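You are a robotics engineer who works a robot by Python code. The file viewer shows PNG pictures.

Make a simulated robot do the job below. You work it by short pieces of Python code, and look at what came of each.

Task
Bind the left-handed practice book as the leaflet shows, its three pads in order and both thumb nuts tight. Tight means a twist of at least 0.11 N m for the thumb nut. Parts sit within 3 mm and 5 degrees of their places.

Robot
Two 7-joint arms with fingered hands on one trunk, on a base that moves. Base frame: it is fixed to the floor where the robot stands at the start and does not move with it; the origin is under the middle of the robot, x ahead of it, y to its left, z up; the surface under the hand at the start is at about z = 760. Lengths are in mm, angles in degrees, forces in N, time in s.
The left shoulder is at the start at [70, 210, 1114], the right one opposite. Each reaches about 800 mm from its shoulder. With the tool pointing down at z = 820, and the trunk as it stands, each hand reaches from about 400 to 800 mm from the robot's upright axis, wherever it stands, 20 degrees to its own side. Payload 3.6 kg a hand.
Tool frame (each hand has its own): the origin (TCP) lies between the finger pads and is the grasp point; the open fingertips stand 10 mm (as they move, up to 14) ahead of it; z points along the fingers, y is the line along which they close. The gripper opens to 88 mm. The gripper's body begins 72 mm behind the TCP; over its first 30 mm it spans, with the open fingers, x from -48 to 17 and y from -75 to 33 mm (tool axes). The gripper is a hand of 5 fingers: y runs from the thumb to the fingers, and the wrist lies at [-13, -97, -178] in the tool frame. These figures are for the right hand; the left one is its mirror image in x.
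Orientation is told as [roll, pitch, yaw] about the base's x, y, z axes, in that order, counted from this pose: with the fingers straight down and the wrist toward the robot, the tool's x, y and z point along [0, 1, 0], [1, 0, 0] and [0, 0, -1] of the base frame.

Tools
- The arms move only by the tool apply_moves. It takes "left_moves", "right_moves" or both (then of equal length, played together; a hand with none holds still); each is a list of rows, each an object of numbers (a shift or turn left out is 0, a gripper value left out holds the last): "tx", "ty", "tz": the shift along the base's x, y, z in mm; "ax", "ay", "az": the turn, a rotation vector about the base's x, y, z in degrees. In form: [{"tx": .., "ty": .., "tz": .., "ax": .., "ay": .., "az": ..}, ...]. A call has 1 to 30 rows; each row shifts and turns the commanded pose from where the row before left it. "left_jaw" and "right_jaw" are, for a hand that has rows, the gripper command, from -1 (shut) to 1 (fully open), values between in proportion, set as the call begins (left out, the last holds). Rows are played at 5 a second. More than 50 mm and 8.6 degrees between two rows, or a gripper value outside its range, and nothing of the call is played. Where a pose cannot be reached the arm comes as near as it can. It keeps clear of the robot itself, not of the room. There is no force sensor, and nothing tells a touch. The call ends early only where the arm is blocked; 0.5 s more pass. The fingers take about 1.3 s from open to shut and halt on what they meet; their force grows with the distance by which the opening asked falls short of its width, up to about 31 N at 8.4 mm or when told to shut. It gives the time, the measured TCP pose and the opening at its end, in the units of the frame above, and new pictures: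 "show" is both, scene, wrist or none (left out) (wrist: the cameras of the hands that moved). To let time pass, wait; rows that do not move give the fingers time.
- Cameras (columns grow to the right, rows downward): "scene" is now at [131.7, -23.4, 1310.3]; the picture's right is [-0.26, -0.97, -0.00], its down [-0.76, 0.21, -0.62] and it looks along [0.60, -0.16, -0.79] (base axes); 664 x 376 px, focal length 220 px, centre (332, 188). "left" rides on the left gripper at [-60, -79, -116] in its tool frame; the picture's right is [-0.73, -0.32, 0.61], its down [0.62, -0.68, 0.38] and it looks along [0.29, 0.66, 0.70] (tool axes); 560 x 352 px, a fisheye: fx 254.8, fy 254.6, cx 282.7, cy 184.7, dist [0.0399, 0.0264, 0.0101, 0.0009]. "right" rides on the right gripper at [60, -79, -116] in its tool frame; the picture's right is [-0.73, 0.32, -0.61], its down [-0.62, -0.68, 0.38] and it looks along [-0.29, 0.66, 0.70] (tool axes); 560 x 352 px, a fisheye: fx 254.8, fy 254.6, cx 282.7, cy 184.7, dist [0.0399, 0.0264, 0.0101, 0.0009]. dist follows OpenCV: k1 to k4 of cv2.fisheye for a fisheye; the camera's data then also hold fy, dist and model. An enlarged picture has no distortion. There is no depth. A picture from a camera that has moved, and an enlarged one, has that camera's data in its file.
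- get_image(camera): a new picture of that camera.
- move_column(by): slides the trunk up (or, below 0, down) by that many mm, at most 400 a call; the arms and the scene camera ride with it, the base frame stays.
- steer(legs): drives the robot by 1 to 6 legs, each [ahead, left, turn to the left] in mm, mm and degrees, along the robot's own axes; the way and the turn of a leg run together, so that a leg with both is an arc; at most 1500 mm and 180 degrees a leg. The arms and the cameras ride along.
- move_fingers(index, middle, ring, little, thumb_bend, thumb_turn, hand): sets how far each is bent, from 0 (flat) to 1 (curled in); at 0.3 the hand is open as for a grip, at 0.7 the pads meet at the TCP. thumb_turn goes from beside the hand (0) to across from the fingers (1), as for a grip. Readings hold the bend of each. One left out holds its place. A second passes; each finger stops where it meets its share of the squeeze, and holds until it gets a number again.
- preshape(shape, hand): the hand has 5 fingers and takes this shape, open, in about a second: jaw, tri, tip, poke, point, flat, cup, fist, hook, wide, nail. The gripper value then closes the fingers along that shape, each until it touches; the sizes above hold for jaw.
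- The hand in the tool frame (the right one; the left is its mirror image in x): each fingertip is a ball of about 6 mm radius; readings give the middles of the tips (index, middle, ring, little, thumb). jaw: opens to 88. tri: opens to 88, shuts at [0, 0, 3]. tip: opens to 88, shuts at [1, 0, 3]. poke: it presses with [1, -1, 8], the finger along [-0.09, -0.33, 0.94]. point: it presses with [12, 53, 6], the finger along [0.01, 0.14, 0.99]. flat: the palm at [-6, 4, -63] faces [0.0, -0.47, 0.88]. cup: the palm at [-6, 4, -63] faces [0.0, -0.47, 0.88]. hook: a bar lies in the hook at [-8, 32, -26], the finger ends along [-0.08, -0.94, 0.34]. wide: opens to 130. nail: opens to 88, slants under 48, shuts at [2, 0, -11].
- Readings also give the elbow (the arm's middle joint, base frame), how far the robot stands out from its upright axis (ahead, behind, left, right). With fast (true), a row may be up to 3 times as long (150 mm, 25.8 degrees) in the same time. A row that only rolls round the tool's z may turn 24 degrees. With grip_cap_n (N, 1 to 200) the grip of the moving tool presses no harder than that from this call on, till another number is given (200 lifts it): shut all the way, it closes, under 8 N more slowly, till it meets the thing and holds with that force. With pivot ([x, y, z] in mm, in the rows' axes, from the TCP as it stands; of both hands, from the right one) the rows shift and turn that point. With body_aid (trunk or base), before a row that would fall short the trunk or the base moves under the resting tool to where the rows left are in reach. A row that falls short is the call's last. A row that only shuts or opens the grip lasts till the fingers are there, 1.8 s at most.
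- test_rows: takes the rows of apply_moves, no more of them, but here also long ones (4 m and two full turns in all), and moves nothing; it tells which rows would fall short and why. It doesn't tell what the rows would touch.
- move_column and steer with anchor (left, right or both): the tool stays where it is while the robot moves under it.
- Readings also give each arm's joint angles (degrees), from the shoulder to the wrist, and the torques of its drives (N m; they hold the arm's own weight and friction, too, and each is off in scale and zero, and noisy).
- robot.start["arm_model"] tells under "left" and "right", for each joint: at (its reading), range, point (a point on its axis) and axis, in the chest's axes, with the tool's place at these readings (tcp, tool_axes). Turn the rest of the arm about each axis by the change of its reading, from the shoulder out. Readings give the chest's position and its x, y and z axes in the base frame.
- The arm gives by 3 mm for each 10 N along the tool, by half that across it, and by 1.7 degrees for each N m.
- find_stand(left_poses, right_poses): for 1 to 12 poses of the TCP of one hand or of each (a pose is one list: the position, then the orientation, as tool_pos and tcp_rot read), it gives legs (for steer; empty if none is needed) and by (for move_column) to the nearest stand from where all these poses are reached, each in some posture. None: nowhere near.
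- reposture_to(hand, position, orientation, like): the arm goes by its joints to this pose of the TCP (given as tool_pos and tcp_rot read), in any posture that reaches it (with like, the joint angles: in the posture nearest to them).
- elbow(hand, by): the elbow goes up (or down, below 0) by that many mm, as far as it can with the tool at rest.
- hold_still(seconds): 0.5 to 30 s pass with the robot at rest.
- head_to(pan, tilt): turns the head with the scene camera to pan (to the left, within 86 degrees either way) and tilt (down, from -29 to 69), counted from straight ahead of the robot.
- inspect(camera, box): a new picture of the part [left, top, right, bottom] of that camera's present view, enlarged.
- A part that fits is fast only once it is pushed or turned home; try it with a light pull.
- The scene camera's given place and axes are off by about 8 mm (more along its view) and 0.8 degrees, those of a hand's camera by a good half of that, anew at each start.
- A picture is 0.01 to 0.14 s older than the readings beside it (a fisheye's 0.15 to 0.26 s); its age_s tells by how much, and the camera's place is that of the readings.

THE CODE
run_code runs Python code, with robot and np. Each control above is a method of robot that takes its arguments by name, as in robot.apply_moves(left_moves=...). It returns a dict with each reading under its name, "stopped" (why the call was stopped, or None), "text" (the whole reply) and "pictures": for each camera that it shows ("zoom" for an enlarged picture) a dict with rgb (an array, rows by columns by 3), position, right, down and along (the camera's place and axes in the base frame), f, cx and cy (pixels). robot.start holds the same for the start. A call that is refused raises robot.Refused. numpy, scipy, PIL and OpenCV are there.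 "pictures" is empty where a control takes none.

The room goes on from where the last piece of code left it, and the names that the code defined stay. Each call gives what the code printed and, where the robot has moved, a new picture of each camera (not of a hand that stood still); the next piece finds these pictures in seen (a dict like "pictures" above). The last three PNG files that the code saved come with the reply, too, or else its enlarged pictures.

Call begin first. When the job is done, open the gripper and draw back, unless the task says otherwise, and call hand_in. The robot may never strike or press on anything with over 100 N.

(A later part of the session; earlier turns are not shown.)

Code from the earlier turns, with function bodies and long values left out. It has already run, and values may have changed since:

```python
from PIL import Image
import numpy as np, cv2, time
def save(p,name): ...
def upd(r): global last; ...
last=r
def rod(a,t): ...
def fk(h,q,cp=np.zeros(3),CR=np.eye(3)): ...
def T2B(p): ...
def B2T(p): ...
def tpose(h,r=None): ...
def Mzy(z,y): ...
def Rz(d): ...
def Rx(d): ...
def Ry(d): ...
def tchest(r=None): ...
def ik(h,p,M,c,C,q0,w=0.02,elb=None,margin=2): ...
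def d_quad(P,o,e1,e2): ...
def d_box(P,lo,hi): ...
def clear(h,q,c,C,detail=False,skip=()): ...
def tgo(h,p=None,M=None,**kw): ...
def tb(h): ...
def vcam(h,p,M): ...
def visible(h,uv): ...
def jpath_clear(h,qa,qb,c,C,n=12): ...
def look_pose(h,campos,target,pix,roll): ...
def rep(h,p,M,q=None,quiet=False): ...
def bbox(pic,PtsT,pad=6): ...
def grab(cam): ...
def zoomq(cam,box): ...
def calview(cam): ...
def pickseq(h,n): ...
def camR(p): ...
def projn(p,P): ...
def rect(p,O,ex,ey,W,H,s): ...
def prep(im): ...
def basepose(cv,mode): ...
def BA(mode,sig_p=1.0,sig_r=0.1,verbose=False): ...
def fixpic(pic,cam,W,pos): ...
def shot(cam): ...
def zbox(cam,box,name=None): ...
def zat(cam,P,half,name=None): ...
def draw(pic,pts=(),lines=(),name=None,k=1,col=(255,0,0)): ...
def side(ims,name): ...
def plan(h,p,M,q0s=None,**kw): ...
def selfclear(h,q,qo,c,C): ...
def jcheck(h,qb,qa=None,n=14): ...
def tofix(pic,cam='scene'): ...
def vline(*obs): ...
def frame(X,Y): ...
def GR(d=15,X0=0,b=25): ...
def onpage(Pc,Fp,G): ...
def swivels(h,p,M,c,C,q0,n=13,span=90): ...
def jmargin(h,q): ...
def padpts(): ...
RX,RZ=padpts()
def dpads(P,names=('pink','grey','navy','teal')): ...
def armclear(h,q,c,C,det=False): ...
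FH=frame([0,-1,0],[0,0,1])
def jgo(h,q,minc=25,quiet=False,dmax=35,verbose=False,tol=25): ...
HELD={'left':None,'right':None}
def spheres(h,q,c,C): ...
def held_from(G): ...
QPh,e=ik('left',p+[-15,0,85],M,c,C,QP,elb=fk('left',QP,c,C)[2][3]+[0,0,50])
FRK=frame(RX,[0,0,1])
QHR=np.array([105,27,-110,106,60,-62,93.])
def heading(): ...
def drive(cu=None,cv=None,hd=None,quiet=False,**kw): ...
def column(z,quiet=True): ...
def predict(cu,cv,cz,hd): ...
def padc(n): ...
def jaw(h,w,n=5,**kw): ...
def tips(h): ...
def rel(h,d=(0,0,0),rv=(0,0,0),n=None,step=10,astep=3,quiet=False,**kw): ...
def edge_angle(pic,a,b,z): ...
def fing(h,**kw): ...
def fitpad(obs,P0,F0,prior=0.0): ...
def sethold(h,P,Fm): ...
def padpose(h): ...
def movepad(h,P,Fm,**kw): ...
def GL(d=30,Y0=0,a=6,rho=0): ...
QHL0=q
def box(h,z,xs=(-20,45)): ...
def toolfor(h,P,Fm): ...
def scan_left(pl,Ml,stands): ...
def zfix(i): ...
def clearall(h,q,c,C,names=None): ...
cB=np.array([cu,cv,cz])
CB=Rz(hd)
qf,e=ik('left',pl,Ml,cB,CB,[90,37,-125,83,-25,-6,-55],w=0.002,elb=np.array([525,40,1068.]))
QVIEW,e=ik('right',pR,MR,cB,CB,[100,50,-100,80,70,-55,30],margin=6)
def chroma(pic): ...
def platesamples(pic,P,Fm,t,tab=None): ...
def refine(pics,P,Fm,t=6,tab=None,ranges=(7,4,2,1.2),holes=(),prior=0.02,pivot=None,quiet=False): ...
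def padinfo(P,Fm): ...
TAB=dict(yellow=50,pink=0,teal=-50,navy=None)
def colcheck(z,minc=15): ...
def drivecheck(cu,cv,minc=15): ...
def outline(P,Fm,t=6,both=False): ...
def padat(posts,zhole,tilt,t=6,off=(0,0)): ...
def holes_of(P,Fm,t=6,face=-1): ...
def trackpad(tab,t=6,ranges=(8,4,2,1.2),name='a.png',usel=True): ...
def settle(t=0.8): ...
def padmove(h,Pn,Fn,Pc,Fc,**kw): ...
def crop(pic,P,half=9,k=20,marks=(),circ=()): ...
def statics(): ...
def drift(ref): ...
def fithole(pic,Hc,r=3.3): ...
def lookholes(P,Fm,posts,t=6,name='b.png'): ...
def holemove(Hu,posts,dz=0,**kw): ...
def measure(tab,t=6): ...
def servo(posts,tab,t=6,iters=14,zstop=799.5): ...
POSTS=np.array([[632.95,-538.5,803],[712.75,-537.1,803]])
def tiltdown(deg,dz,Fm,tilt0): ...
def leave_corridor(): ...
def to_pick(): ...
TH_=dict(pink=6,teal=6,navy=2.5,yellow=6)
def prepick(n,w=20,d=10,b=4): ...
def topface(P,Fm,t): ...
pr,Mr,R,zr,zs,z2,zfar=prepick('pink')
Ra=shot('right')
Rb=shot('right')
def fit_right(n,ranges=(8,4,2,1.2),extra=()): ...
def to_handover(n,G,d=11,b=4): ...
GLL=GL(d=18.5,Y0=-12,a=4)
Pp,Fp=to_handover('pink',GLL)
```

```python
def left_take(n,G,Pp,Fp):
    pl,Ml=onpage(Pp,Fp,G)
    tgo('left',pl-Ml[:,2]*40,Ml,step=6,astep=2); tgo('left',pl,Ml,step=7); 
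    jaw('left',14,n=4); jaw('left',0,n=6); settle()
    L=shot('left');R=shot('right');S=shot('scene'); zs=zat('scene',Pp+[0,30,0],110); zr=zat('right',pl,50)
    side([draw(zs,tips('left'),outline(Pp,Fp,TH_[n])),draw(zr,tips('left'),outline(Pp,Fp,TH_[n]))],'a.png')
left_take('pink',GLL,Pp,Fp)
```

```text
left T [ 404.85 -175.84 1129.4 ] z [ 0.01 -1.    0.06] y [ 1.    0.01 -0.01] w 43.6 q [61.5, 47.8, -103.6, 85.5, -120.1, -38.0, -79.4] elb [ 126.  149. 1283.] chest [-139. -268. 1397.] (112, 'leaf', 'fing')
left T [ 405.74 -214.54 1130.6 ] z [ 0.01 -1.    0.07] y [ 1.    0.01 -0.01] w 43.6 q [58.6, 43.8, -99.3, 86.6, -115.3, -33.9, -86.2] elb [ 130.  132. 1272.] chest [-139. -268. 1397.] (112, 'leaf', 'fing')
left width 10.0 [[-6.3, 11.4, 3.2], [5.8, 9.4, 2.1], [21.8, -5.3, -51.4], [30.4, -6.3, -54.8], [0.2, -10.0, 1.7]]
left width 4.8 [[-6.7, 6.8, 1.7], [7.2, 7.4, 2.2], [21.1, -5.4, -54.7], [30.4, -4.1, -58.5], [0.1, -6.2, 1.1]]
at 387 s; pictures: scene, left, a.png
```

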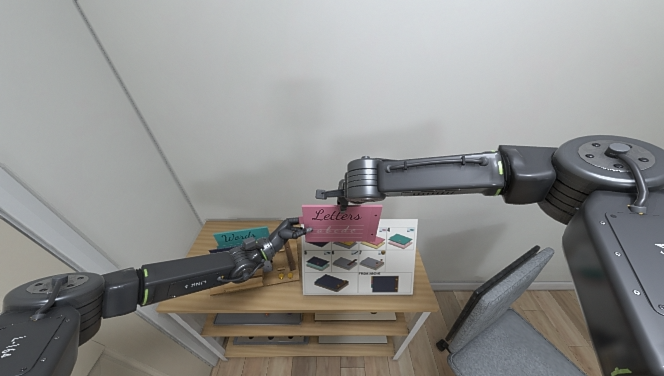

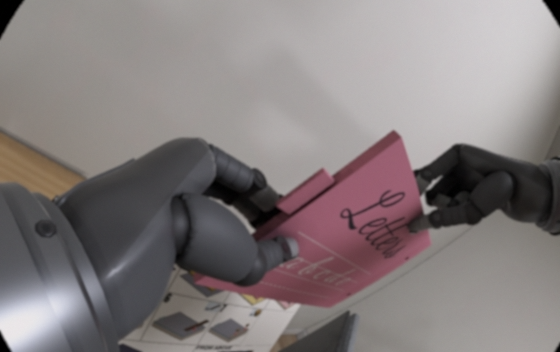

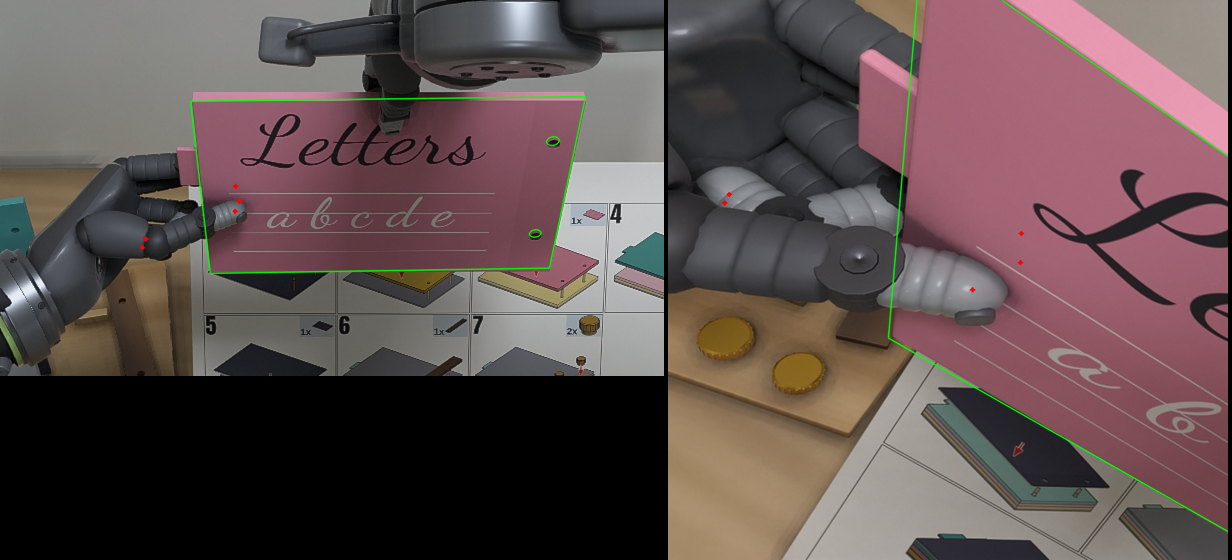

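```python
def fit_left(n,ranges=(14,8,4,2,1.2),name='a.png',pv=None):
    L=shot('left');R=shot('right');S=shot('scene'); Pp,Fp=padpose('left'); zs=zat('scene',Pp,120); zr=zat('right',Pp,130)
    pv=np.array([-86,GLL[0][1],0.])
    P,Fm=refine([zs,zr,L],Pp,Fp,t=TH_[n],tab=TAB[n],ranges=ranges,pivot=(pv,Pp+Fp@pv,0.2)); sethold('left',P,Fm); padinfo(P,Fm)
    side([draw(zs,tips('left'),outline(P,Fm,TH_[n])),draw(L,[],outline(P,Fm,TH_[n]))],name); return P,Fm
jaw('left',0,n=4)
sethold('left',Pp,Fp); HELD['right']=None
jaw('right',36,n=6); settle(1.0); print(last['left_fingertips'],last['left_grip_width'])
P,Fm=fit_left('pink',ranges=(25,14,8,4,2,1.2))
```

```text
left width 4.8 [[-6.7, 6.8, 1.7], [7.2, 7.4, 2.2], [21.1, -5.4, -54.7], [30.4, -4.1, -58.5], [0.1, -6.2, 1.1]]
in hand: centre [-6.69 -1.1  88.03] X [ 0.07 -0.    1.  ] Z [ 0. -1. -0.]
right width 35.8 [[7.1, 23.7, 4.1], [-8.5, 24.7, 2.7], [-21.2, -5.3, -46.1], [-29.7, -7.1, -51.8], [0.0, -25.2, 1.5]]
[[-6.7, 6.8, 1.7], [7.1, 5.8, 0.7], [21.6, -4.1, -54.9], [30.4, -4.1, -58.5], [0.3, -7.6, 0.4]] 4.4
refine n 217 med 0.36 moved [ -4.2  -0.4 -31.8  19.7   2.2  -3. ]
in hand: centre [25.07 -5.4  86.22] X [ 0.4  -0.06  0.92] Z [-0.04 -1.   -0.05]
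pad centre [ 403.51 -302.24 1110.05] yaw -2.98 tilt 19.66 roll 70.19
at 392 s; pictures: scene, right, a.png
```

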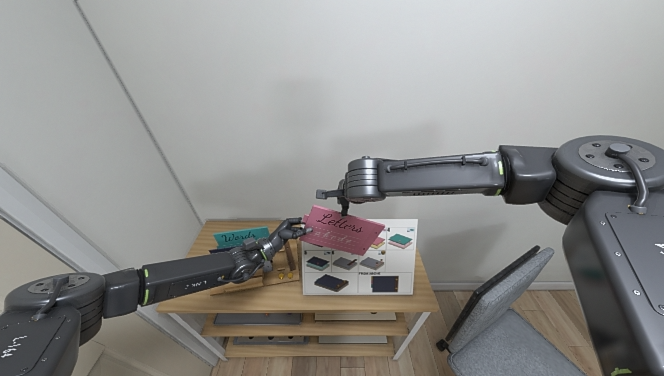

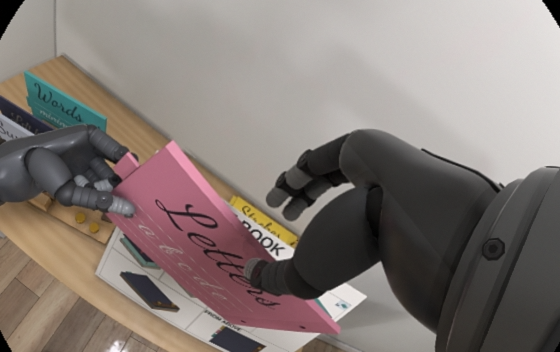

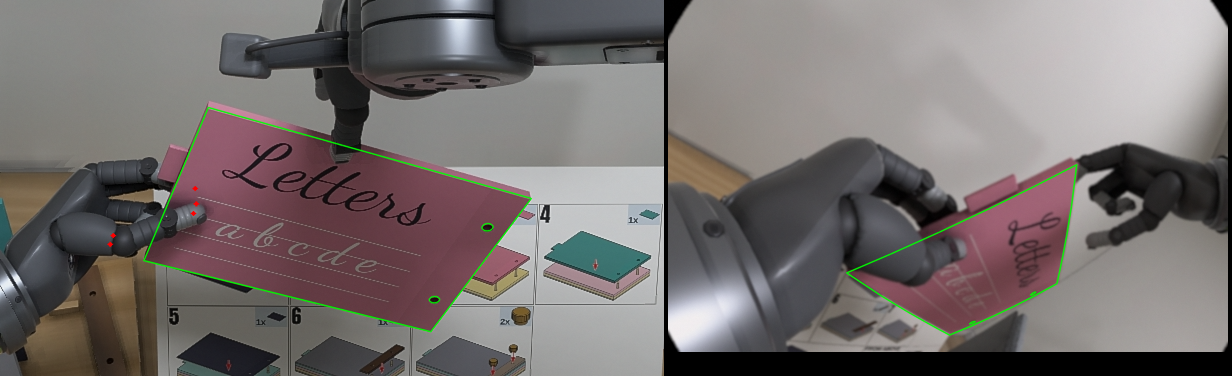

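```python
c,C=tchest()
FV=frame([0,-np.cos(np.radians(48)),-np.sin(np.radians(48))],[0,-np.sin(np.radians(48)),np.cos(np.radians(48))])
PVrel=np.array([545,-35,-280.])
pl,Ml=onpage(c+PVrel,FV,GLL); pr,Mr=onpage(c+PVrel,FV,GR(d=12,b=0))
for q0 in ([65,45,-100,100,-110,-40,-80],[65,45,-100,100,-60,40,-130]):
  for q in swivels('left',pl,Ml,c,C,q0,n=5,span=30): print('L',q.round(),(fk('left',q,c,C)[2][3]-c).round())
for q in swivels('right',pr,Mr,c,C,[70,45,-85,105,60,-40,80],n=5,span=30): print('R',q.round(),(fk('right',q,c,C)[2][3]-c).round())
print(last['left_joint angles'],last['right_joint angles'])
```

```text
L [  49.   40.  -58.  108. -132.   47. -104.] [ 265.  392. -153.]
L [  64.   45.  -77.  108. -133.   37.  -91.] [ 282.  409. -100.]
L [  81.   46.  -98.  108. -138.   29.  -75.] [299. 411. -44.]
L [  96.   42. -118.  108. -152.   21.  -51.] [313. 398.  11.]
L [ 102.   39. -126.  108. -162.   19.  -36.] [318. 387.  35.]
L [  36.   31.  -39.  108. -134.   57. -117.] [ 245.  354. -209.]
L [  46.   39.  -54.  108. -132.   48. -106.] [ 262.  387. -163.]
L [  60.   44.  -73.  108. -133.   39.  -94.] [ 279.  407. -111.]
L [  77.   46.  -94.  108. -137.   30.  -79.] [295. 412. -55.]
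L [  93.   43. -114.  108. -148.   23.  -56.] [310. 402.   1.]
R [ 100.   47. -128.  107.    8.  -12.  149.] [ 293. -418.   22.]
R [  84.   53. -106.  107.   43.  -17.  104.] [ 274. -435.  -30.]
R [ 64.  53. -81. 107.  54. -27.  82.] [ 256. -438.  -85.]
R [ 47.  49. -58. 107.  57. -37.  69.] [ 238. -425. -139.]
R [ 34.  41. -40. 107.  56. -47.  59.] [ 222. -398. -188.]
[58.5, 43.6, -99.4, 86.1, -115.6, -34.4, -86.2] [102.0, 29.3, -107.8, 107.8, 55.3, -65.2, 91.5]
at 392 s; pictures: none, as the robot has not moved
```

```python
rel('right',[0,-30,40],step=15,quiet=True)
c,C=tchest(); pl,Ml=toolfor('left',c+PVrel,FV)
q,e=ik('left',pl,Ml,c,C,[72,45,-98,98,-128,5,-80],w=0.05); print(q.round(),e,jcheck('left',q))
assert jgo('left',q,verbose=True,dmax=20,tol=40); settle(1.0)
P,Fm=fit_left('pink')
GRV=GR(d=12,b=0); pr,Mr=onpage(P,Fm,GRV); c,C=tchest()
q,e=ik('right',pr-Mr[:,2]*80,Mr,c,C,[75,52,-95,107,50,-25,92]); print(q.round(),e,jcheck('right',q))
```

```text
[  54.   48.  -75.  106. -147.   14.  -75.] 0.14137088947760704 ((90, 'leaf', 'pad'), array([ 25, 150]))
[  57.   45.  -91.   93. -126.  -18.  -82.] -> [  58.   46.  -92.   93. -125.  -19.  -84.] 1.1 s
[  56.   46.  -83.   99. -137.   -2.  -79.] -> [  56.   47.  -83.  100. -135.   -3.  -80.] 1.0 s
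[  54.   48.  -75.  106. -147.   14.  -75.] -> [  53.   48.  -73.  106. -146.   14.  -77.] 1.1 s
left T [ 407.35 -235.84 1179.2 ] z [ 0.05 -0.91 -0.41] y [1.   0.03 0.06] w 4.4 q [53.1, 48.3, -73.0, 106.5, -145.8, 14.5, -76.9] elb [ 113.  152. 1273.] chest [-139. -269. 1398.] (92, 'leaf', 'pad')
refine n 219 med 0.25 moved [-1.1  1.1  0.3  0.7  0.4  0.1]
in hand: centre [25.24 -6.44 85.02] X [ 0.41 -0.07  0.91] Z [-0.05 -1.   -0.05]
pad centre [ 406.08 -303.54 1121.16] yaw -0.21 tilt 48.45 roll 41.55
[ 80.  63. -91. 109.  81. -24.  64.] 0.03203101369076205 ((186, 'leaf', 'fing'), array([ 13, 134]))
at 398 s; pictures: scene, right, left, a.png
```

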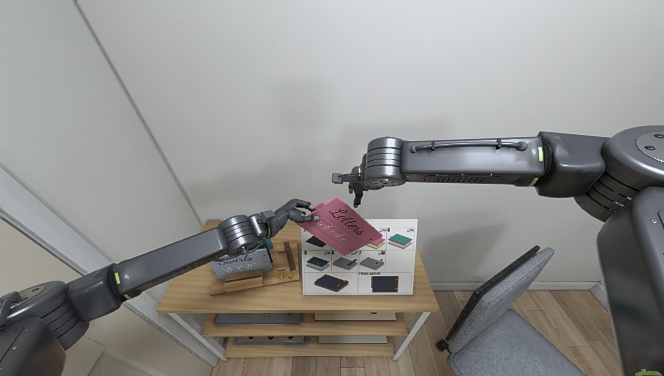

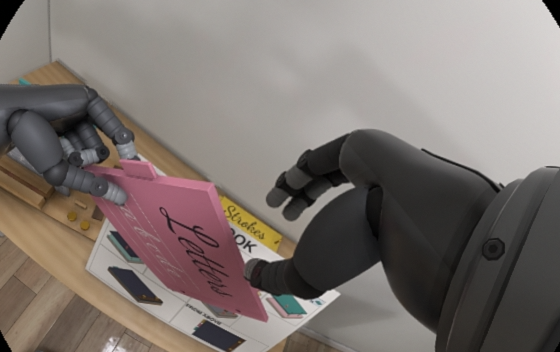

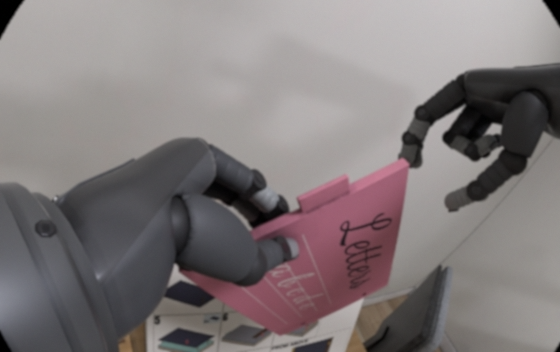

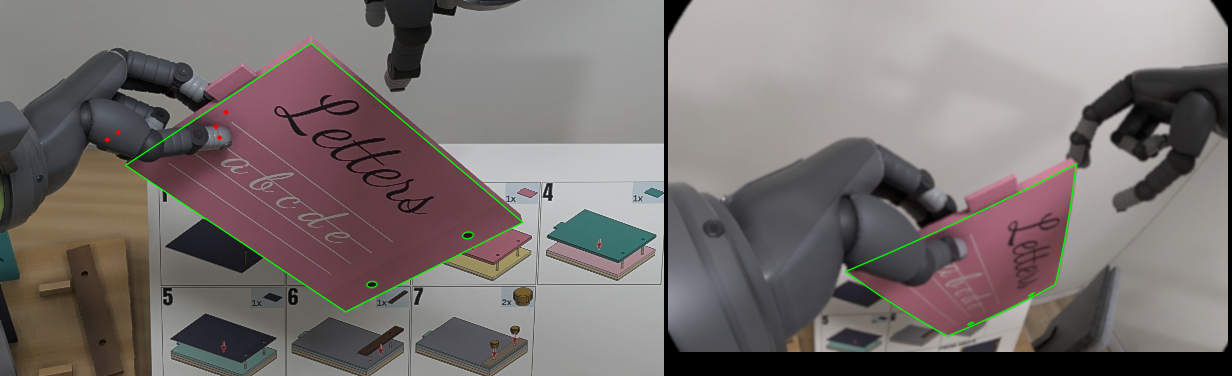

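```python
GRV=GR(d=12,X0=-18,b=0); pr,Mr=onpage(P,Fm,GRV)
rel('right',[0,-50,10],step=15,quiet=True)
c,C=tchest(); q,e=ik('right',pr-Mr[:,2]*85,Mr,c,C,[75,52,-95,107,50,-25,92]); print(q.round(),e,jcheck('right',q))
assert jcheck('right',q)[1][0]>20
assert jgo('right',q,verbose=True,tol=40)
tgo('right',pr-Mr[:,2]*35,Mr,step=10,astep=2); settle()
P,Fm=fit_left('pink',ranges=(5,3,1.5))
R=shot('right'); zr=zat('right',pr,60); save(Image.fromarray(draw(zr,tips('right'),topface(P,Fm,6))) and dict(rgb=draw(zr,tips('right'),topface(P,Fm,6))),'b.png')
```

```text
[ 82.  63. -90. 110.  80. -26.  67.] 0.02733952174140218 ((201, 'leaf', 'fing'), array([ 39, 151]))
[ 95.  53. -98. 111.  71. -45.  73.] -> [  98.   53. -101.  112.   72.  -44.   74.] 1.1 s
[ 82.  63. -90. 110.  80. -26.  67.] -> [ 84.  63. -92. 110.  79. -26.  69.] 1.9 s
right T [ 408.23 -402.18 1226.2 ] z [-0.01  0.75 -0.66] y [ 1.    0.   -0.01] w 35.8 q [83.9, 62.8, -92.0, 110.3, 79.2, -26.3, 68.7] elb [  90. -740. 1369.] chest [-138. -269. 1388.] (197, 'leaf', 'fing')
right T [ 406.66 -364.39 1198.8 ] z [-0.01  0.75 -0.66] y [ 1.    0.01 -0.01] w 35.8 q [78.7, 57.2, -91.8, 109.8, 63.9, -24.8, 81.5] elb [ 115. -718. 1361.] chest [-138. -269. 1396.] (174, 'leaf', 'fing')
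refine n 215 med 0.19 moved [ 1.7 -1.3  0.3 -0.3 -1.3 -0. ]
in hand: centre [24.53 -4.76 86.16] X [ 0.41 -0.05  0.91] Z [-0.03 -1.   -0.04]
pad centre [ 407.07 -304.69 1121.4 ] yaw 1.02 tilt 48.37 roll 41.62
at 404 s; pictures: scene, right, a.png, b.png
```

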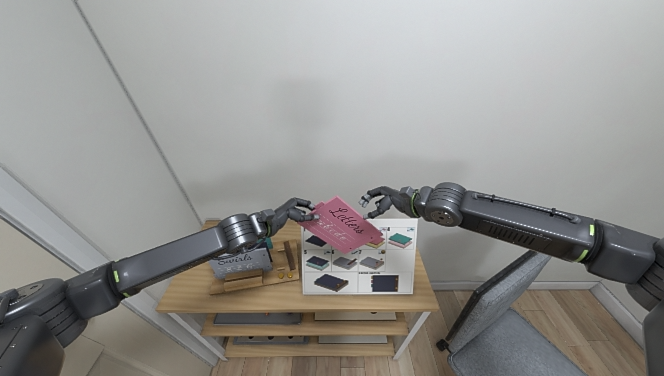

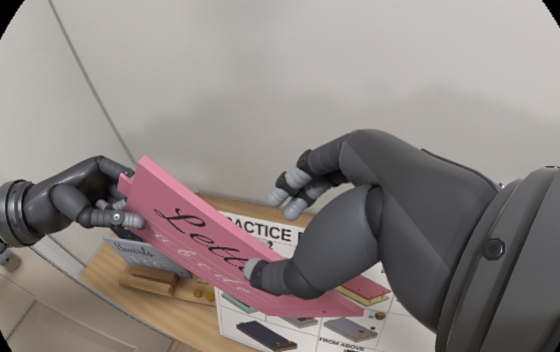

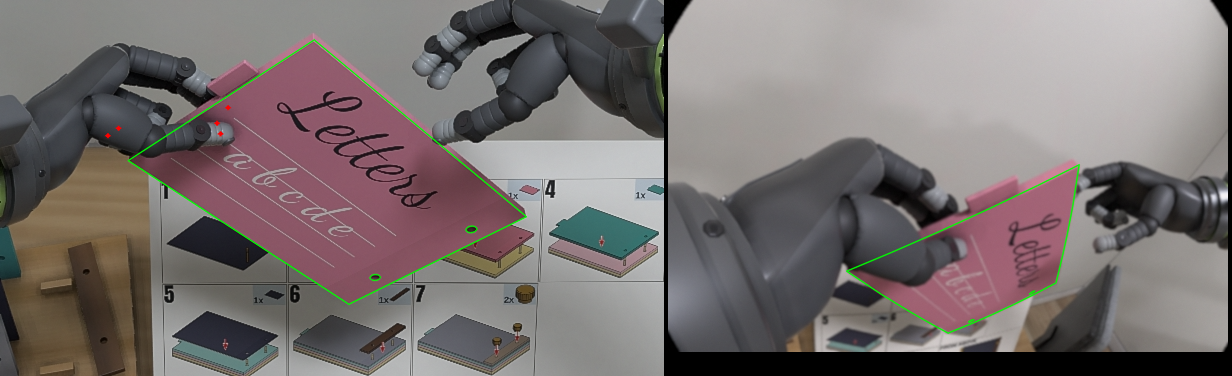

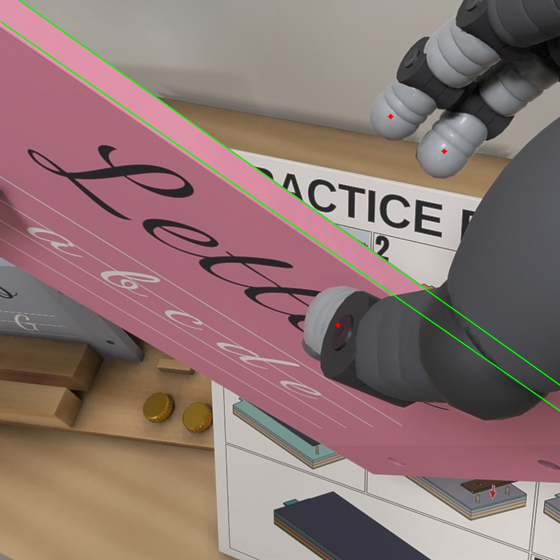

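```python
GRV=GR(d=14,X0=-18,b=0); pr,Mr=onpage(P,Fm,GRV)
tgo('right',pr,Mr,step=7); jaw('right',14,n=4); jaw('right',0,n=6); settle()
P,Fm=fit_left('pink',ranges=(5,3,1.5)); sethold('right',P,Fm)
```

```text
right T [ 406.22 -338.76 1175.  ] z [ 0.    0.75 -0.66] y [1.   0.01 0.01] w 35.8 q [71.9, 53.0, -87.9, 109.5, 50.2, -26.2, 90.9] elb [ 125. -703. 1333.] chest [-138. -269. 1396.] (156, 'leaf', 'fing')
right width 12.9 [[6.6, 12.5, 3.4], [-8.0, 12.3, 2.3], [-21.2, -5.3, -46.1], [-30.8, -7.1, -51.9], [0.4, -13.5, 2.8]]
right width 0.7 [[8.1, 6.6, 3.2], [-6.9, 6.9, 2.4], [-21.3, -4.9, -53.6], [-29.7, -6.5, -58.7], [0.0, -5.8, 2.4]]
refine n 202 med 0.24 moved [-0.3 -0.5  0.2  0.   0.7  0.1]
in hand: centre [24.18 -5.04 86.53] X [ 0.41 -0.06  0.91] Z [-0.04 -1.   -0.04]
pad centre [ 406.79 -305.29 1121.68] yaw 0.31 tilt 48.31 roll 41.69
in hand: centre [-17.7    0.01  60.47] X [-1.   -0.01 -0.  ] Z [ 0.01 -1.   -0.01]
at 410 s; pictures: scene, right, a.png
```

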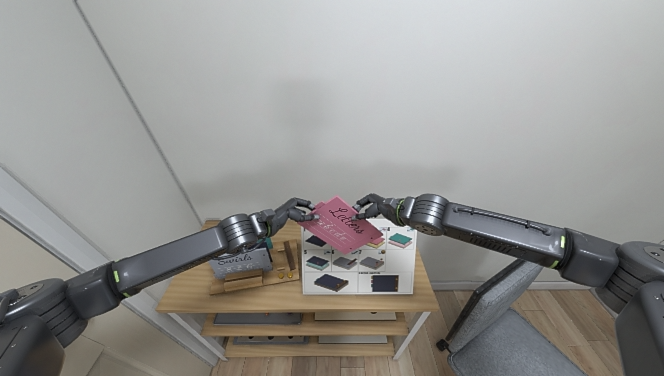

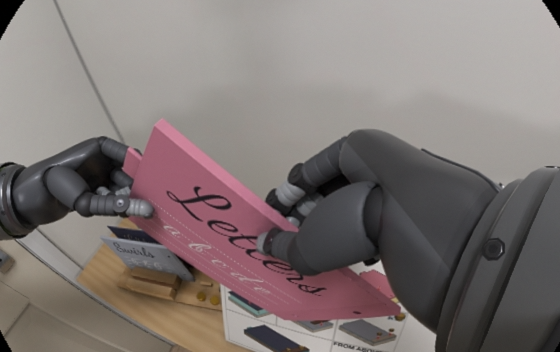

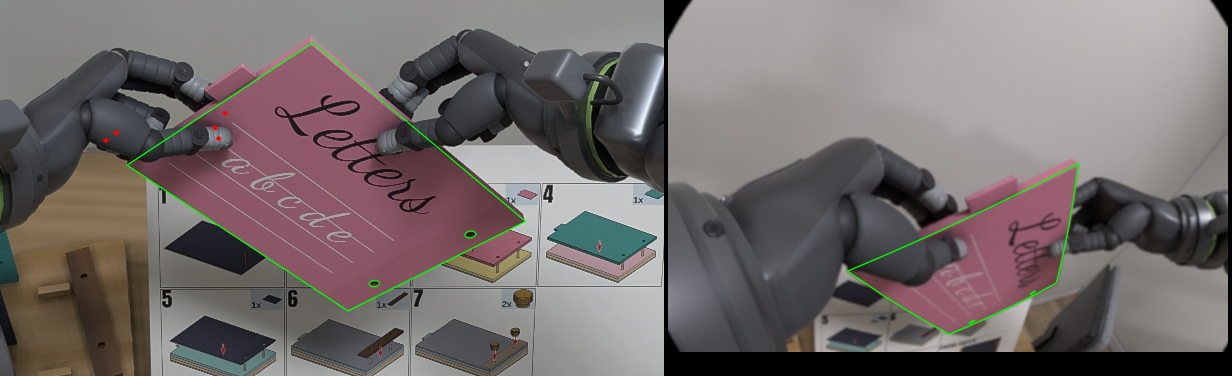

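```python
HELD['left']=None
jaw('left',40,n=5); pL,ML=tpose('left'); rel('left',-ML[:,2]*25,quiet=True); settle(1.0)
Pp,Fp,zs,zr=fit_right('pink',ranges=(8,4,2,1.2))
GLL=GL(d=19,Y0=-6,a=6)
left_take('pink',GLL,Pp,Fp)
```

```text
left width 39.6 [[-8.2, 25.7, 2.8], [7.5, 26.5, 2.6], [20.6, -5.7, -45.4], [31.1, -6.9, -51.9], [-0.4, -27.4, 3.0]]
refine n 213 med 0.3 moved [-2.  -4.1 -3.1 -4.7  2.6 -0.5]
in hand: centre [-22.7   -2.08  59.41] X [-0.99 -0.04 -0.09] Z [ 0.05 -1.   -0.03]
left T [ 408.07 -212.57 1197.3 ] z [-0.03 -0.79 -0.61] y [ 1.   -0.01 -0.04] w 39.6 q [79.5, 51.9, -94.1, 108.5, -122.0, 22.9, -87.9] elb [ 136.  166. 1354.] chest [-138. -269. 1396.] (153, 'lwall', 'elbow')
left T [ 407.12 -242.35 1172.3 ] z [-0.03 -0.79 -0.61] y [ 1.   -0.   -0.04] w 39.6 q [72.8, 46.8, -90.0, 106.8, -132.6, 25.6, -80.8] elb [ 149.  144. 1324.] chest [-138. -269. 1396.] (150, 'leaf', 'fing')
left width 14.7 [[-6.7, 12.6, 2.7], [6.9, 12.7, 3.1], [21.4, -5.8, -46.9], [30.0, -6.6, -53.0], [-0.3, -14.1, 2.5]]
left width 0.0 [[-7.1, 5.2, 3.2], [7.3, 5.1, 3.7], [21.0, -5.7, -52.1], [29.7, -7.4, -57.3], [-0.3, -7.7, 2.6]]
at 424 s; pictures: scene, left, a.png
```

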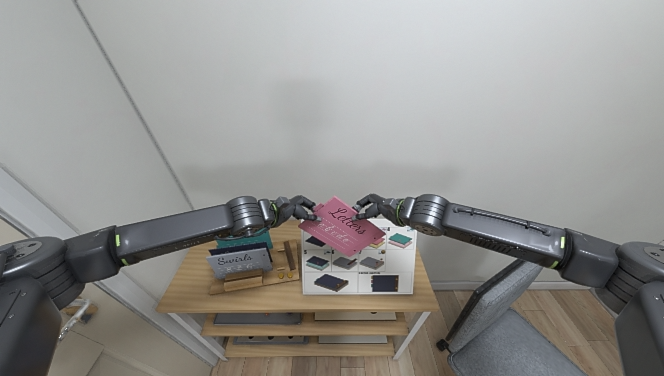

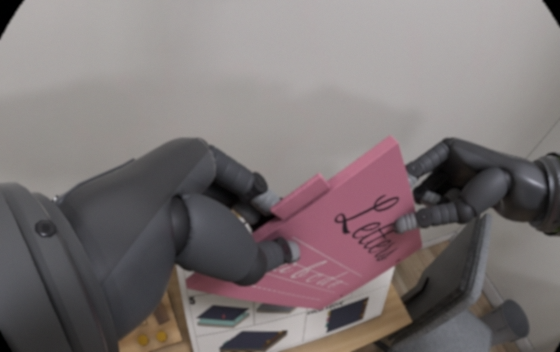

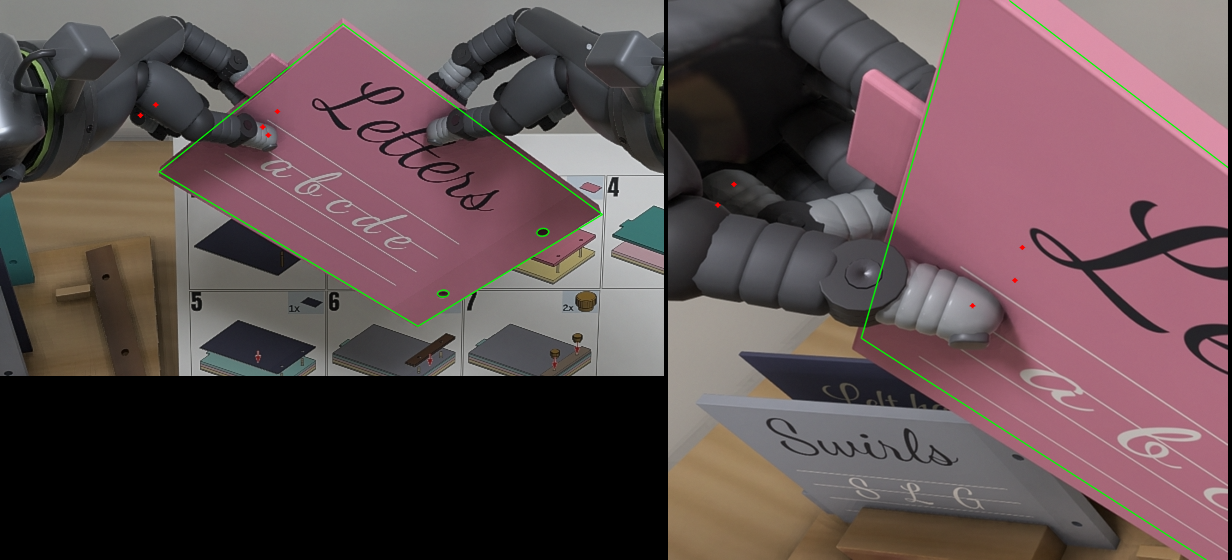

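```python
sethold('left',Pp,Fp); HELD['right']=None
jaw('right',40,n=6); settle(1.0)
P,Fm=fit_left('pink',ranges=(20,12,8,4,2,1.2))
pR,MR=tpose('right'); rel('right',-MR[:,2]*70+[0,-90,0],step=25)
def pathinfo(qb):
    c,C=tchest(); qa=np.array(last['left_joint angles'])
    for t in np.linspace(0,1,7):
        qq=qa+(qb-qa)*t; p,M,_,_=fk('left',qq,c,C); Fq=M@HELD['left'][1]; print((p-c).round(),'Xz',Fq[2,0].round(2),'Yz',Fq[2,1].round(2),selfclear('left',qq,last['right_joint angles'],c,C),clear('left',qq,c,C))
pathinfo(QPh)
```

```text
in hand: centre [ 1.67  0.19 85.94] X [ 0.1  -0.    0.99] Z [ 0. -1. -0.]
right width 40.8 [[6.5, 26.3, 3.7], [-8.2, 26.7, 3.1], [-21.2, -5.7, -46.8], [-29.8, -6.3, -51.9], [0.4, -26.9, 2.0]]
refine n 219 med 0.23 moved [-2.6  7.  -8.4  8.3  1.7  0.5]
in hand: centre [12.68 -2.01 85.69] X [ 0.24 -0.01  0.97] Z [-0.03 -1.   -0.01]
pad centre [ 402.12 -301.23 1108.41] yaw -4.7 tilt 51.86 roll 37.82
right T [ 409.02 -480.95 1222.2 ] z [ 0.01  0.75 -0.66] y [ 1.   -0.    0.02] w 40.8 q [82.6, 71.4, -92.3, 105.4, 105.9, -24.7, 36.7] elb [  52. -762. 1375.] chest [-139. -271. 1392.] (192, 'leaf', 'fing')
[ 544.   29. -220.] Xz -0.79 Yz 0.61 (125, 160) (97, 'leaf', 'pad')
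[ 538.   22. -230.] Xz -0.67 Yz 0.65 (111, 157) (149, 'leaf', 'pad')
[ 539.   21. -233.] Xz -0.51 Yz 0.6 (97, 154) (157, 'leaf', 'hand')
[ 551.   25. -229.] Xz -0.35 Yz 0.48 (71, 151) (149, 'leaf', 'pad')
[ 573.   36. -220.] Xz -0.21 Yz 0.31 (79, 148) (137, 'leaf', 'pad')
[ 604.   55. -207.] Xz -0.09 Yz 0.13 (80, 145) (145, 'leaf', 'pad')
[ 640.   83. -188.] Xz -0.0 Yz -0.05 (98, 141) (128, 'wall', 'pad')
at 429 s; pictures: scene, right, a.png
```

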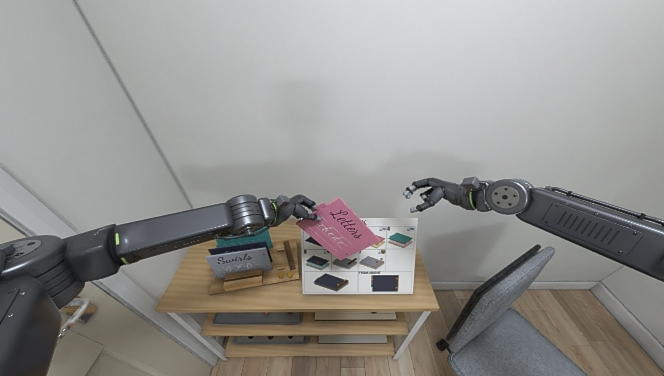

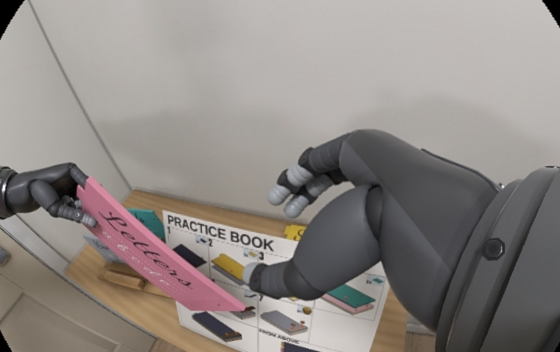

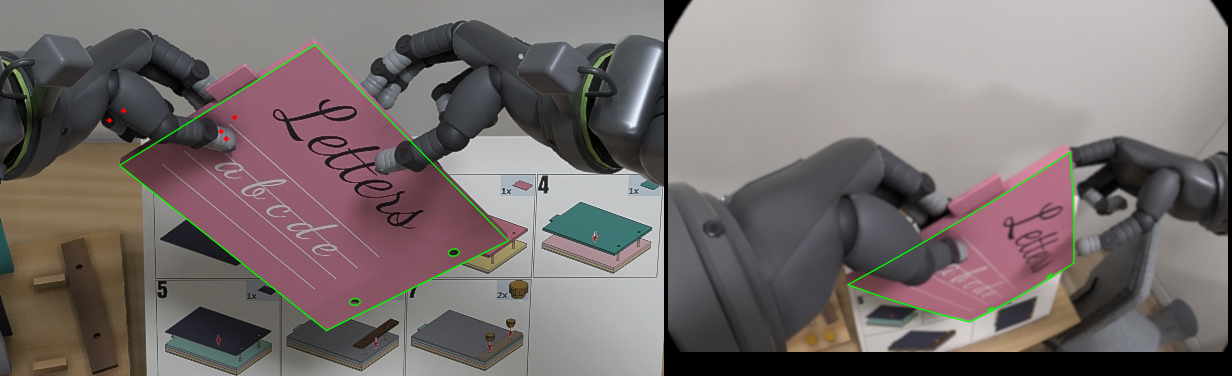

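```python
rel('right',[-30,-40,30],step=25,quiet=True)
assert jgo('left',QPh,verbose=True,dmax=20); settle(1.5)
Pp,Fp=padpose('left'); pv=np.array([-86,-6,0.]); piv=Pp+Fp@pv; Fg=Fp@Ry(9)@Rz(4); sethold('left',piv-Fg@pv,Fg)
P,Fm=fit_left('pink',ranges=(20,12,8,4,2,1.2))
```

```text
[  77.   45.  -96.  103. -116.   24.  -79.] -> [  75.   45.  -93.  104. -116.   26.  -80.] 1.7 s
[  82.   43. -102.  100.  -98.   23.  -77.] -> [  80.   44.  -99.  101. -100.   24.  -78.] 1.0 s
[  87.   42. -108.   97.  -81.   22.  -76.] -> [  85.   42. -105.   98.  -84.   24.  -74.] 1.1 s
[  92.   40. -114.   94.  -64.   21.  -74.] -> [  91.   40. -114.   95.  -67.   21.  -72.] 1.0 s
[  97.   38. -120.   91.  -47.   19.  -72.] -> [  94.   39. -117.   92.  -54.   21.  -68.] 1.1 s
[ 101.   37. -126.   88.  -30.   18.  -70.] -> [ 102.   37. -126.   89.  -31.   19.  -69.] 1.1 s
[ 106.   35. -132.   85.  -13.   17.  -69.] -> [ 106.   36. -130.   86.  -19.   18.  -64.] 1.1 s
left T [ 501.31 -187.04 1220.1 ] z [ 0.53 -0.85 -0.03] y [-0.03  0.01 -1.  ] w 0.0 q [105.5, 36.3, -130.5, 86.0, -18.9, 17.6, -63.5] elb [ 184.  105. 1456.] chest [-139. -270. 1407.] (130, 'wall', 'pad')
in hand: centre [ 6.9  11.54 85.58] X [0.18 0.14 0.97] Z [ 0.01 -0.99  0.15]
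refine n 237 med 0.19 moved [-7.5 -3.8  3.6  0.1 -1.4 -4.5]
in hand: centre [15.39  8.05 84.82] X [0.25 0.14 0.96] Z [ 0.04 -0.99  0.14]
pad centre [ 532.22 -267.04 1210.27] yaw 16.93 tilt 9.11 roll -0.88
at 440 s; pictures: scene, right, left, a.png
```

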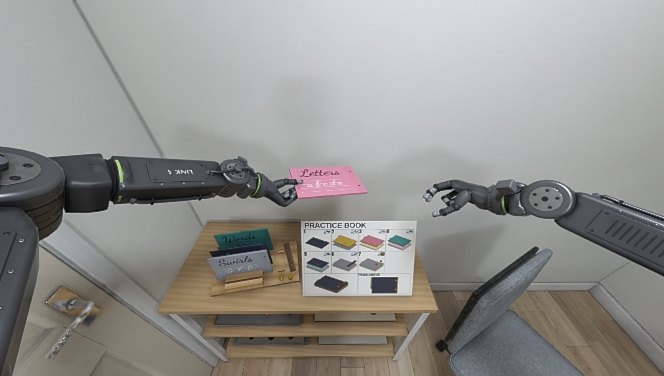

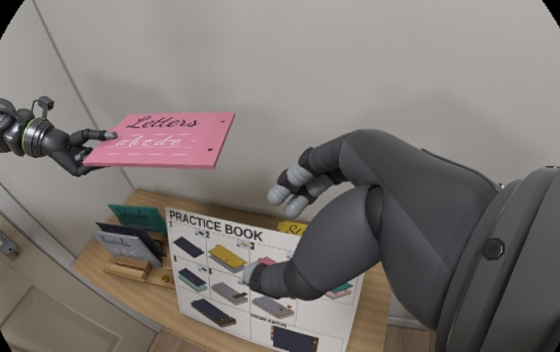

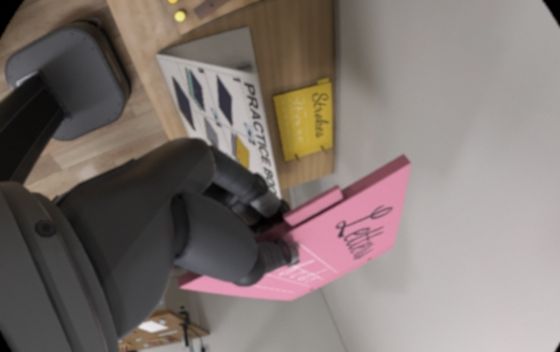

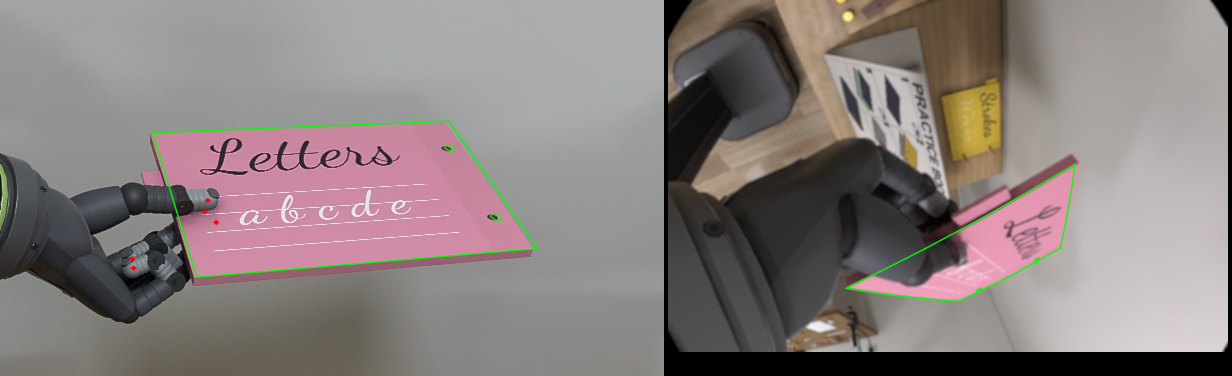

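```python
def enter_corridor(n,zh=812,tilt=4):
    global qf
    t=TH_[n]
    pl,Ml=toolfor('left',*padat(POSTS,zh,tilt,t))
    qf,e=ik('left',pl,Ml,cB,CB,[90,37,-125,83,-25,0,-55],w=0.002,elb=np.array([525,40,1066.])); print(qf.round(),round(e,2),clearall('left',qf,cB,CB))
    drive(hd=-33,quiet=True)
    assert jgo('left',qf,quiet=True,dmax=20,tol=45)
    assert jgo('right',QVIEW,quiet=True); jaw('right',60,n=2)
    drive(cB[0]-10,cB[1]+72,quiet=True); upd(robot.head_to(pan=5,tilt=40)); settle(1.0)
    P,Fm=fit_left(n,ranges=(8,4,2,1.2))
    Pt,Ft=padat(POSTS,zh,tilt,t); padmove('left',P,Ft,P,Fm,astep=1.5)
    colcheck(1150); drivecheck(44,-48); colcheck(1112); drivecheck(46,-68); settle(1.0); tb('left')
PN=('grey','navy','teal')
enter_corridor('pink')
P,Fm,zr,zr2=trackpad(0)
```

```text
[  92.   36. -126.   84.  -19.   -3.  -62.] 0.0 {'leaf': (41, 'fore'), 'pads': (39, 'fore'), 'wall': (19, 'pad'), 'lwall': (274, 'elbow')}
right width 58.4 [[6.8, 36.0, 3.4], [-7.3, 35.9, 3.2], [-21.2, -5.7, -46.8], [-29.8, -6.3, -51.9], [0.2, -37.8, 1.7]]
refine n 219 med 0.13 moved [ 1.5  0.3 -1.   0.7  0.   0.9]
in hand: centre [13.88  8.98 84.87] X [0.23 0.15 0.96] Z [ 0.04 -0.99  0.15]
pad centre [ 671.94 -352.17 1146.66] yaw 3.39 tilt 4.88 roll -0.11
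left T [ 664.12 -267.19 1148.9 ] z [ 0.25 -0.96  0.08] y [-0.01 -0.08 -1.  ] w 0.0 q [89.2, 38.6, -121.7, 83.0, -20.4, 1.1, -65.0] elb [ 510.  144. 1386.] chest [  40.  -14. 1408.] (19, 'wall', 'pad')
to 1150 {('left', 'leaf'): (49, 'hand'), ('left', 'pads'): (36, 'fore'), ('left', 'wall'): (20, 'pad')}
to 44 -48 {('left', 'leaf'): (52, 'fore'), ('left', 'pads'): (36, 'fore'), ('left', 'wall'): (16, 'pad')}
to 1112 {('left', 'leaf'): (54, 'fore'), ('left', 'pads'): (21, 'fore'), ('left', 'wall'): (15, 'pad'), ('right', 'leaf'): (67, 'fing')}
to 46 -68 {('left', 'leaf'): (58, 'fore'), ('left', 'pads'): (23, 'fore'), ('left', 'wall'): (13, 'pad'), ('right', 'leaf'): (67, 'fing')}
Traceback (most recent call last):
  File "code98", line 15, in <module>
    enter_corridor('pink')
    ~~~~~~~~~~~~~~^^^^^^^^
  File "code98", line 13, in enter_corridor
    colcheck(1150); drivecheck(44,-48); colcheck(1112); drivecheck(46,-68); settle(1.0); tb('left')
                                                        ~~~~~~~~~~^^^^^^^^
  File "code71", line 10, in drivecheck
    if min(v[0] for v in worst.values())<minc: raise Exception('too near')
                                               ^^^^^^^^^^^^^^^^^^^^^^^^^^^
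Exception: too near
at 463 s; pictures: scene, right, left, a.png
```

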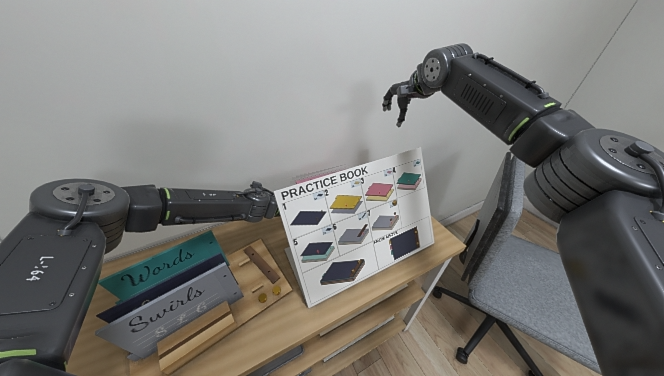

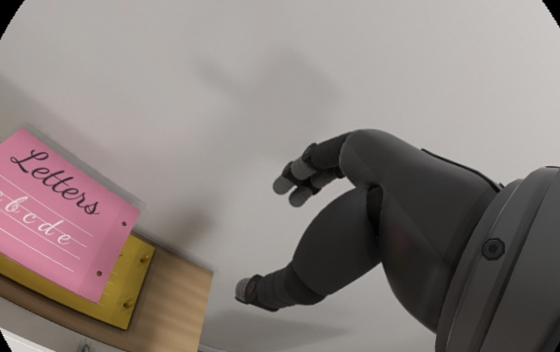

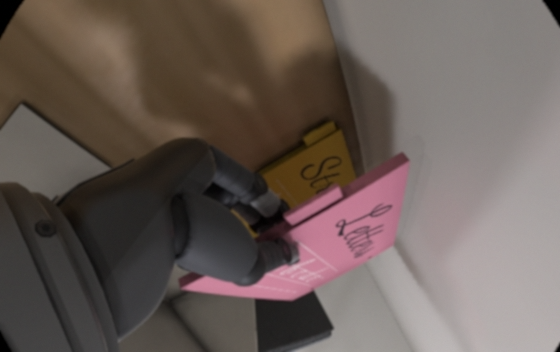

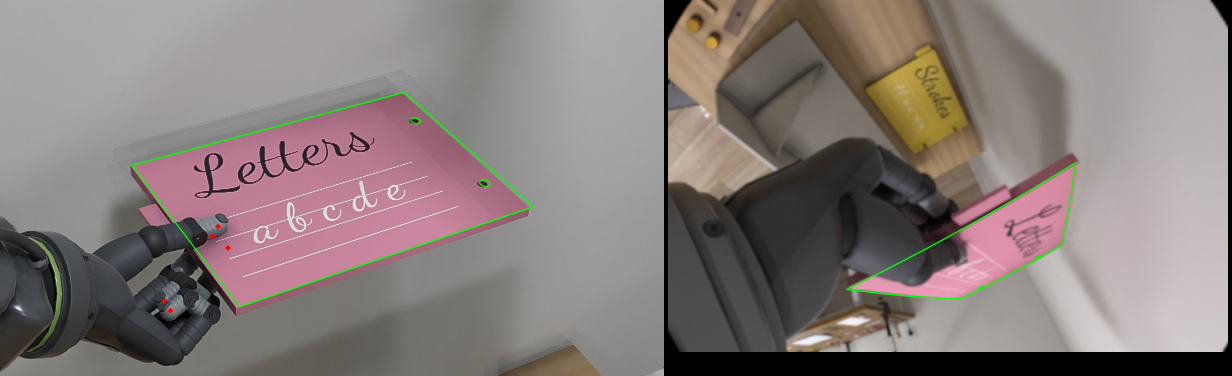

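```python
drivecheck(41,-82); settle(1.0); tb('left')
P,Fm,zr,zr2=trackpad(0,name='b.png')
padmove('left',*padat(POSTS,812,4,off=(-21,0)),P,Fm,step=4,astep=1); print(clearall('left',last['left_joint angles'],*tchest()))
P,Fm,zr,zr2=trackpad(0); REF=statics(); Hu=lookholes(P,Fm,POSTS)
```

```text
to 41 -82 {('left', 'leaf'): (46, 'fore'), ('left', 'pads'): (23, 'fore'), ('left', 'wall'): (17, 'pad'), ('right', 'leaf'): (66, 'fing')}
left T [ 666.78 -337.59  852.2 ] z [ 0.25 -0.96  0.08] y [-0.01 -0.08 -1.  ] w 0.0 q [89.4, 38.2, -122.4, 82.6, 5.3, 1.2, -90.3] elb [ 519.   69. 1093.] chest [  41.  -81. 1112.] (18, 'wall', 'pad')
refine n 228 med 0.16 moved [-1.   0.   1.7 -0.8  1.  -0.7]
in hand: centre [14.87  7.26 84.71] X [0.25 0.14 0.96] Z [ 0.02 -0.99  0.14]
pad centre [ 673.57 -423.63  851.79] yaw 0.09 tilt 3.38 roll -0.96
holes [[ 633.67 -515.4   844.03]
 [ 713.66 -515.19  842.69]]
left T [ 663.32 -338.11  823.5 ] z [ 0.27 -0.96  0.07] y [ 0.01 -0.07 -1.  ] w 0.0 q [83.9, 37.5, -119.0, 81.0, 3.1, -1.3, -91.8] elb [ 515.   68. 1072.] chest [  41.  -81. 1112.] (12, 'pads', 'fore')
{'leaf': (51, 'fore'), 'pads': (27, 'fore'), 'wall': (20, 'pad'), 'lwall': (249, 'elbow')}
refine n 226 med 0.12 moved [-0.1 -0.3 -0.5  0.4 -0.6  0.3]
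in hand: centre [15.05  7.74 84.94] X [0.24 0.14 0.96] Z [ 0.04 -0.99  0.14]
pad centre [ 671.43 -424.1   821.54] yaw 1.34 tilt 4.68 roll 0.51
holes [[ 633.6  -516.43  810.69]
 [ 713.57 -514.62  811.4 ]]
holes under [[633.7, -516.33, 810.69], [713.47, -514.52, 811.4]] minus posts [[0.75, 22.17, 7.69], [0.72, 22.58, 8.4]]
at 469 s; pictures: scene, right, left, a.png, b.png
```

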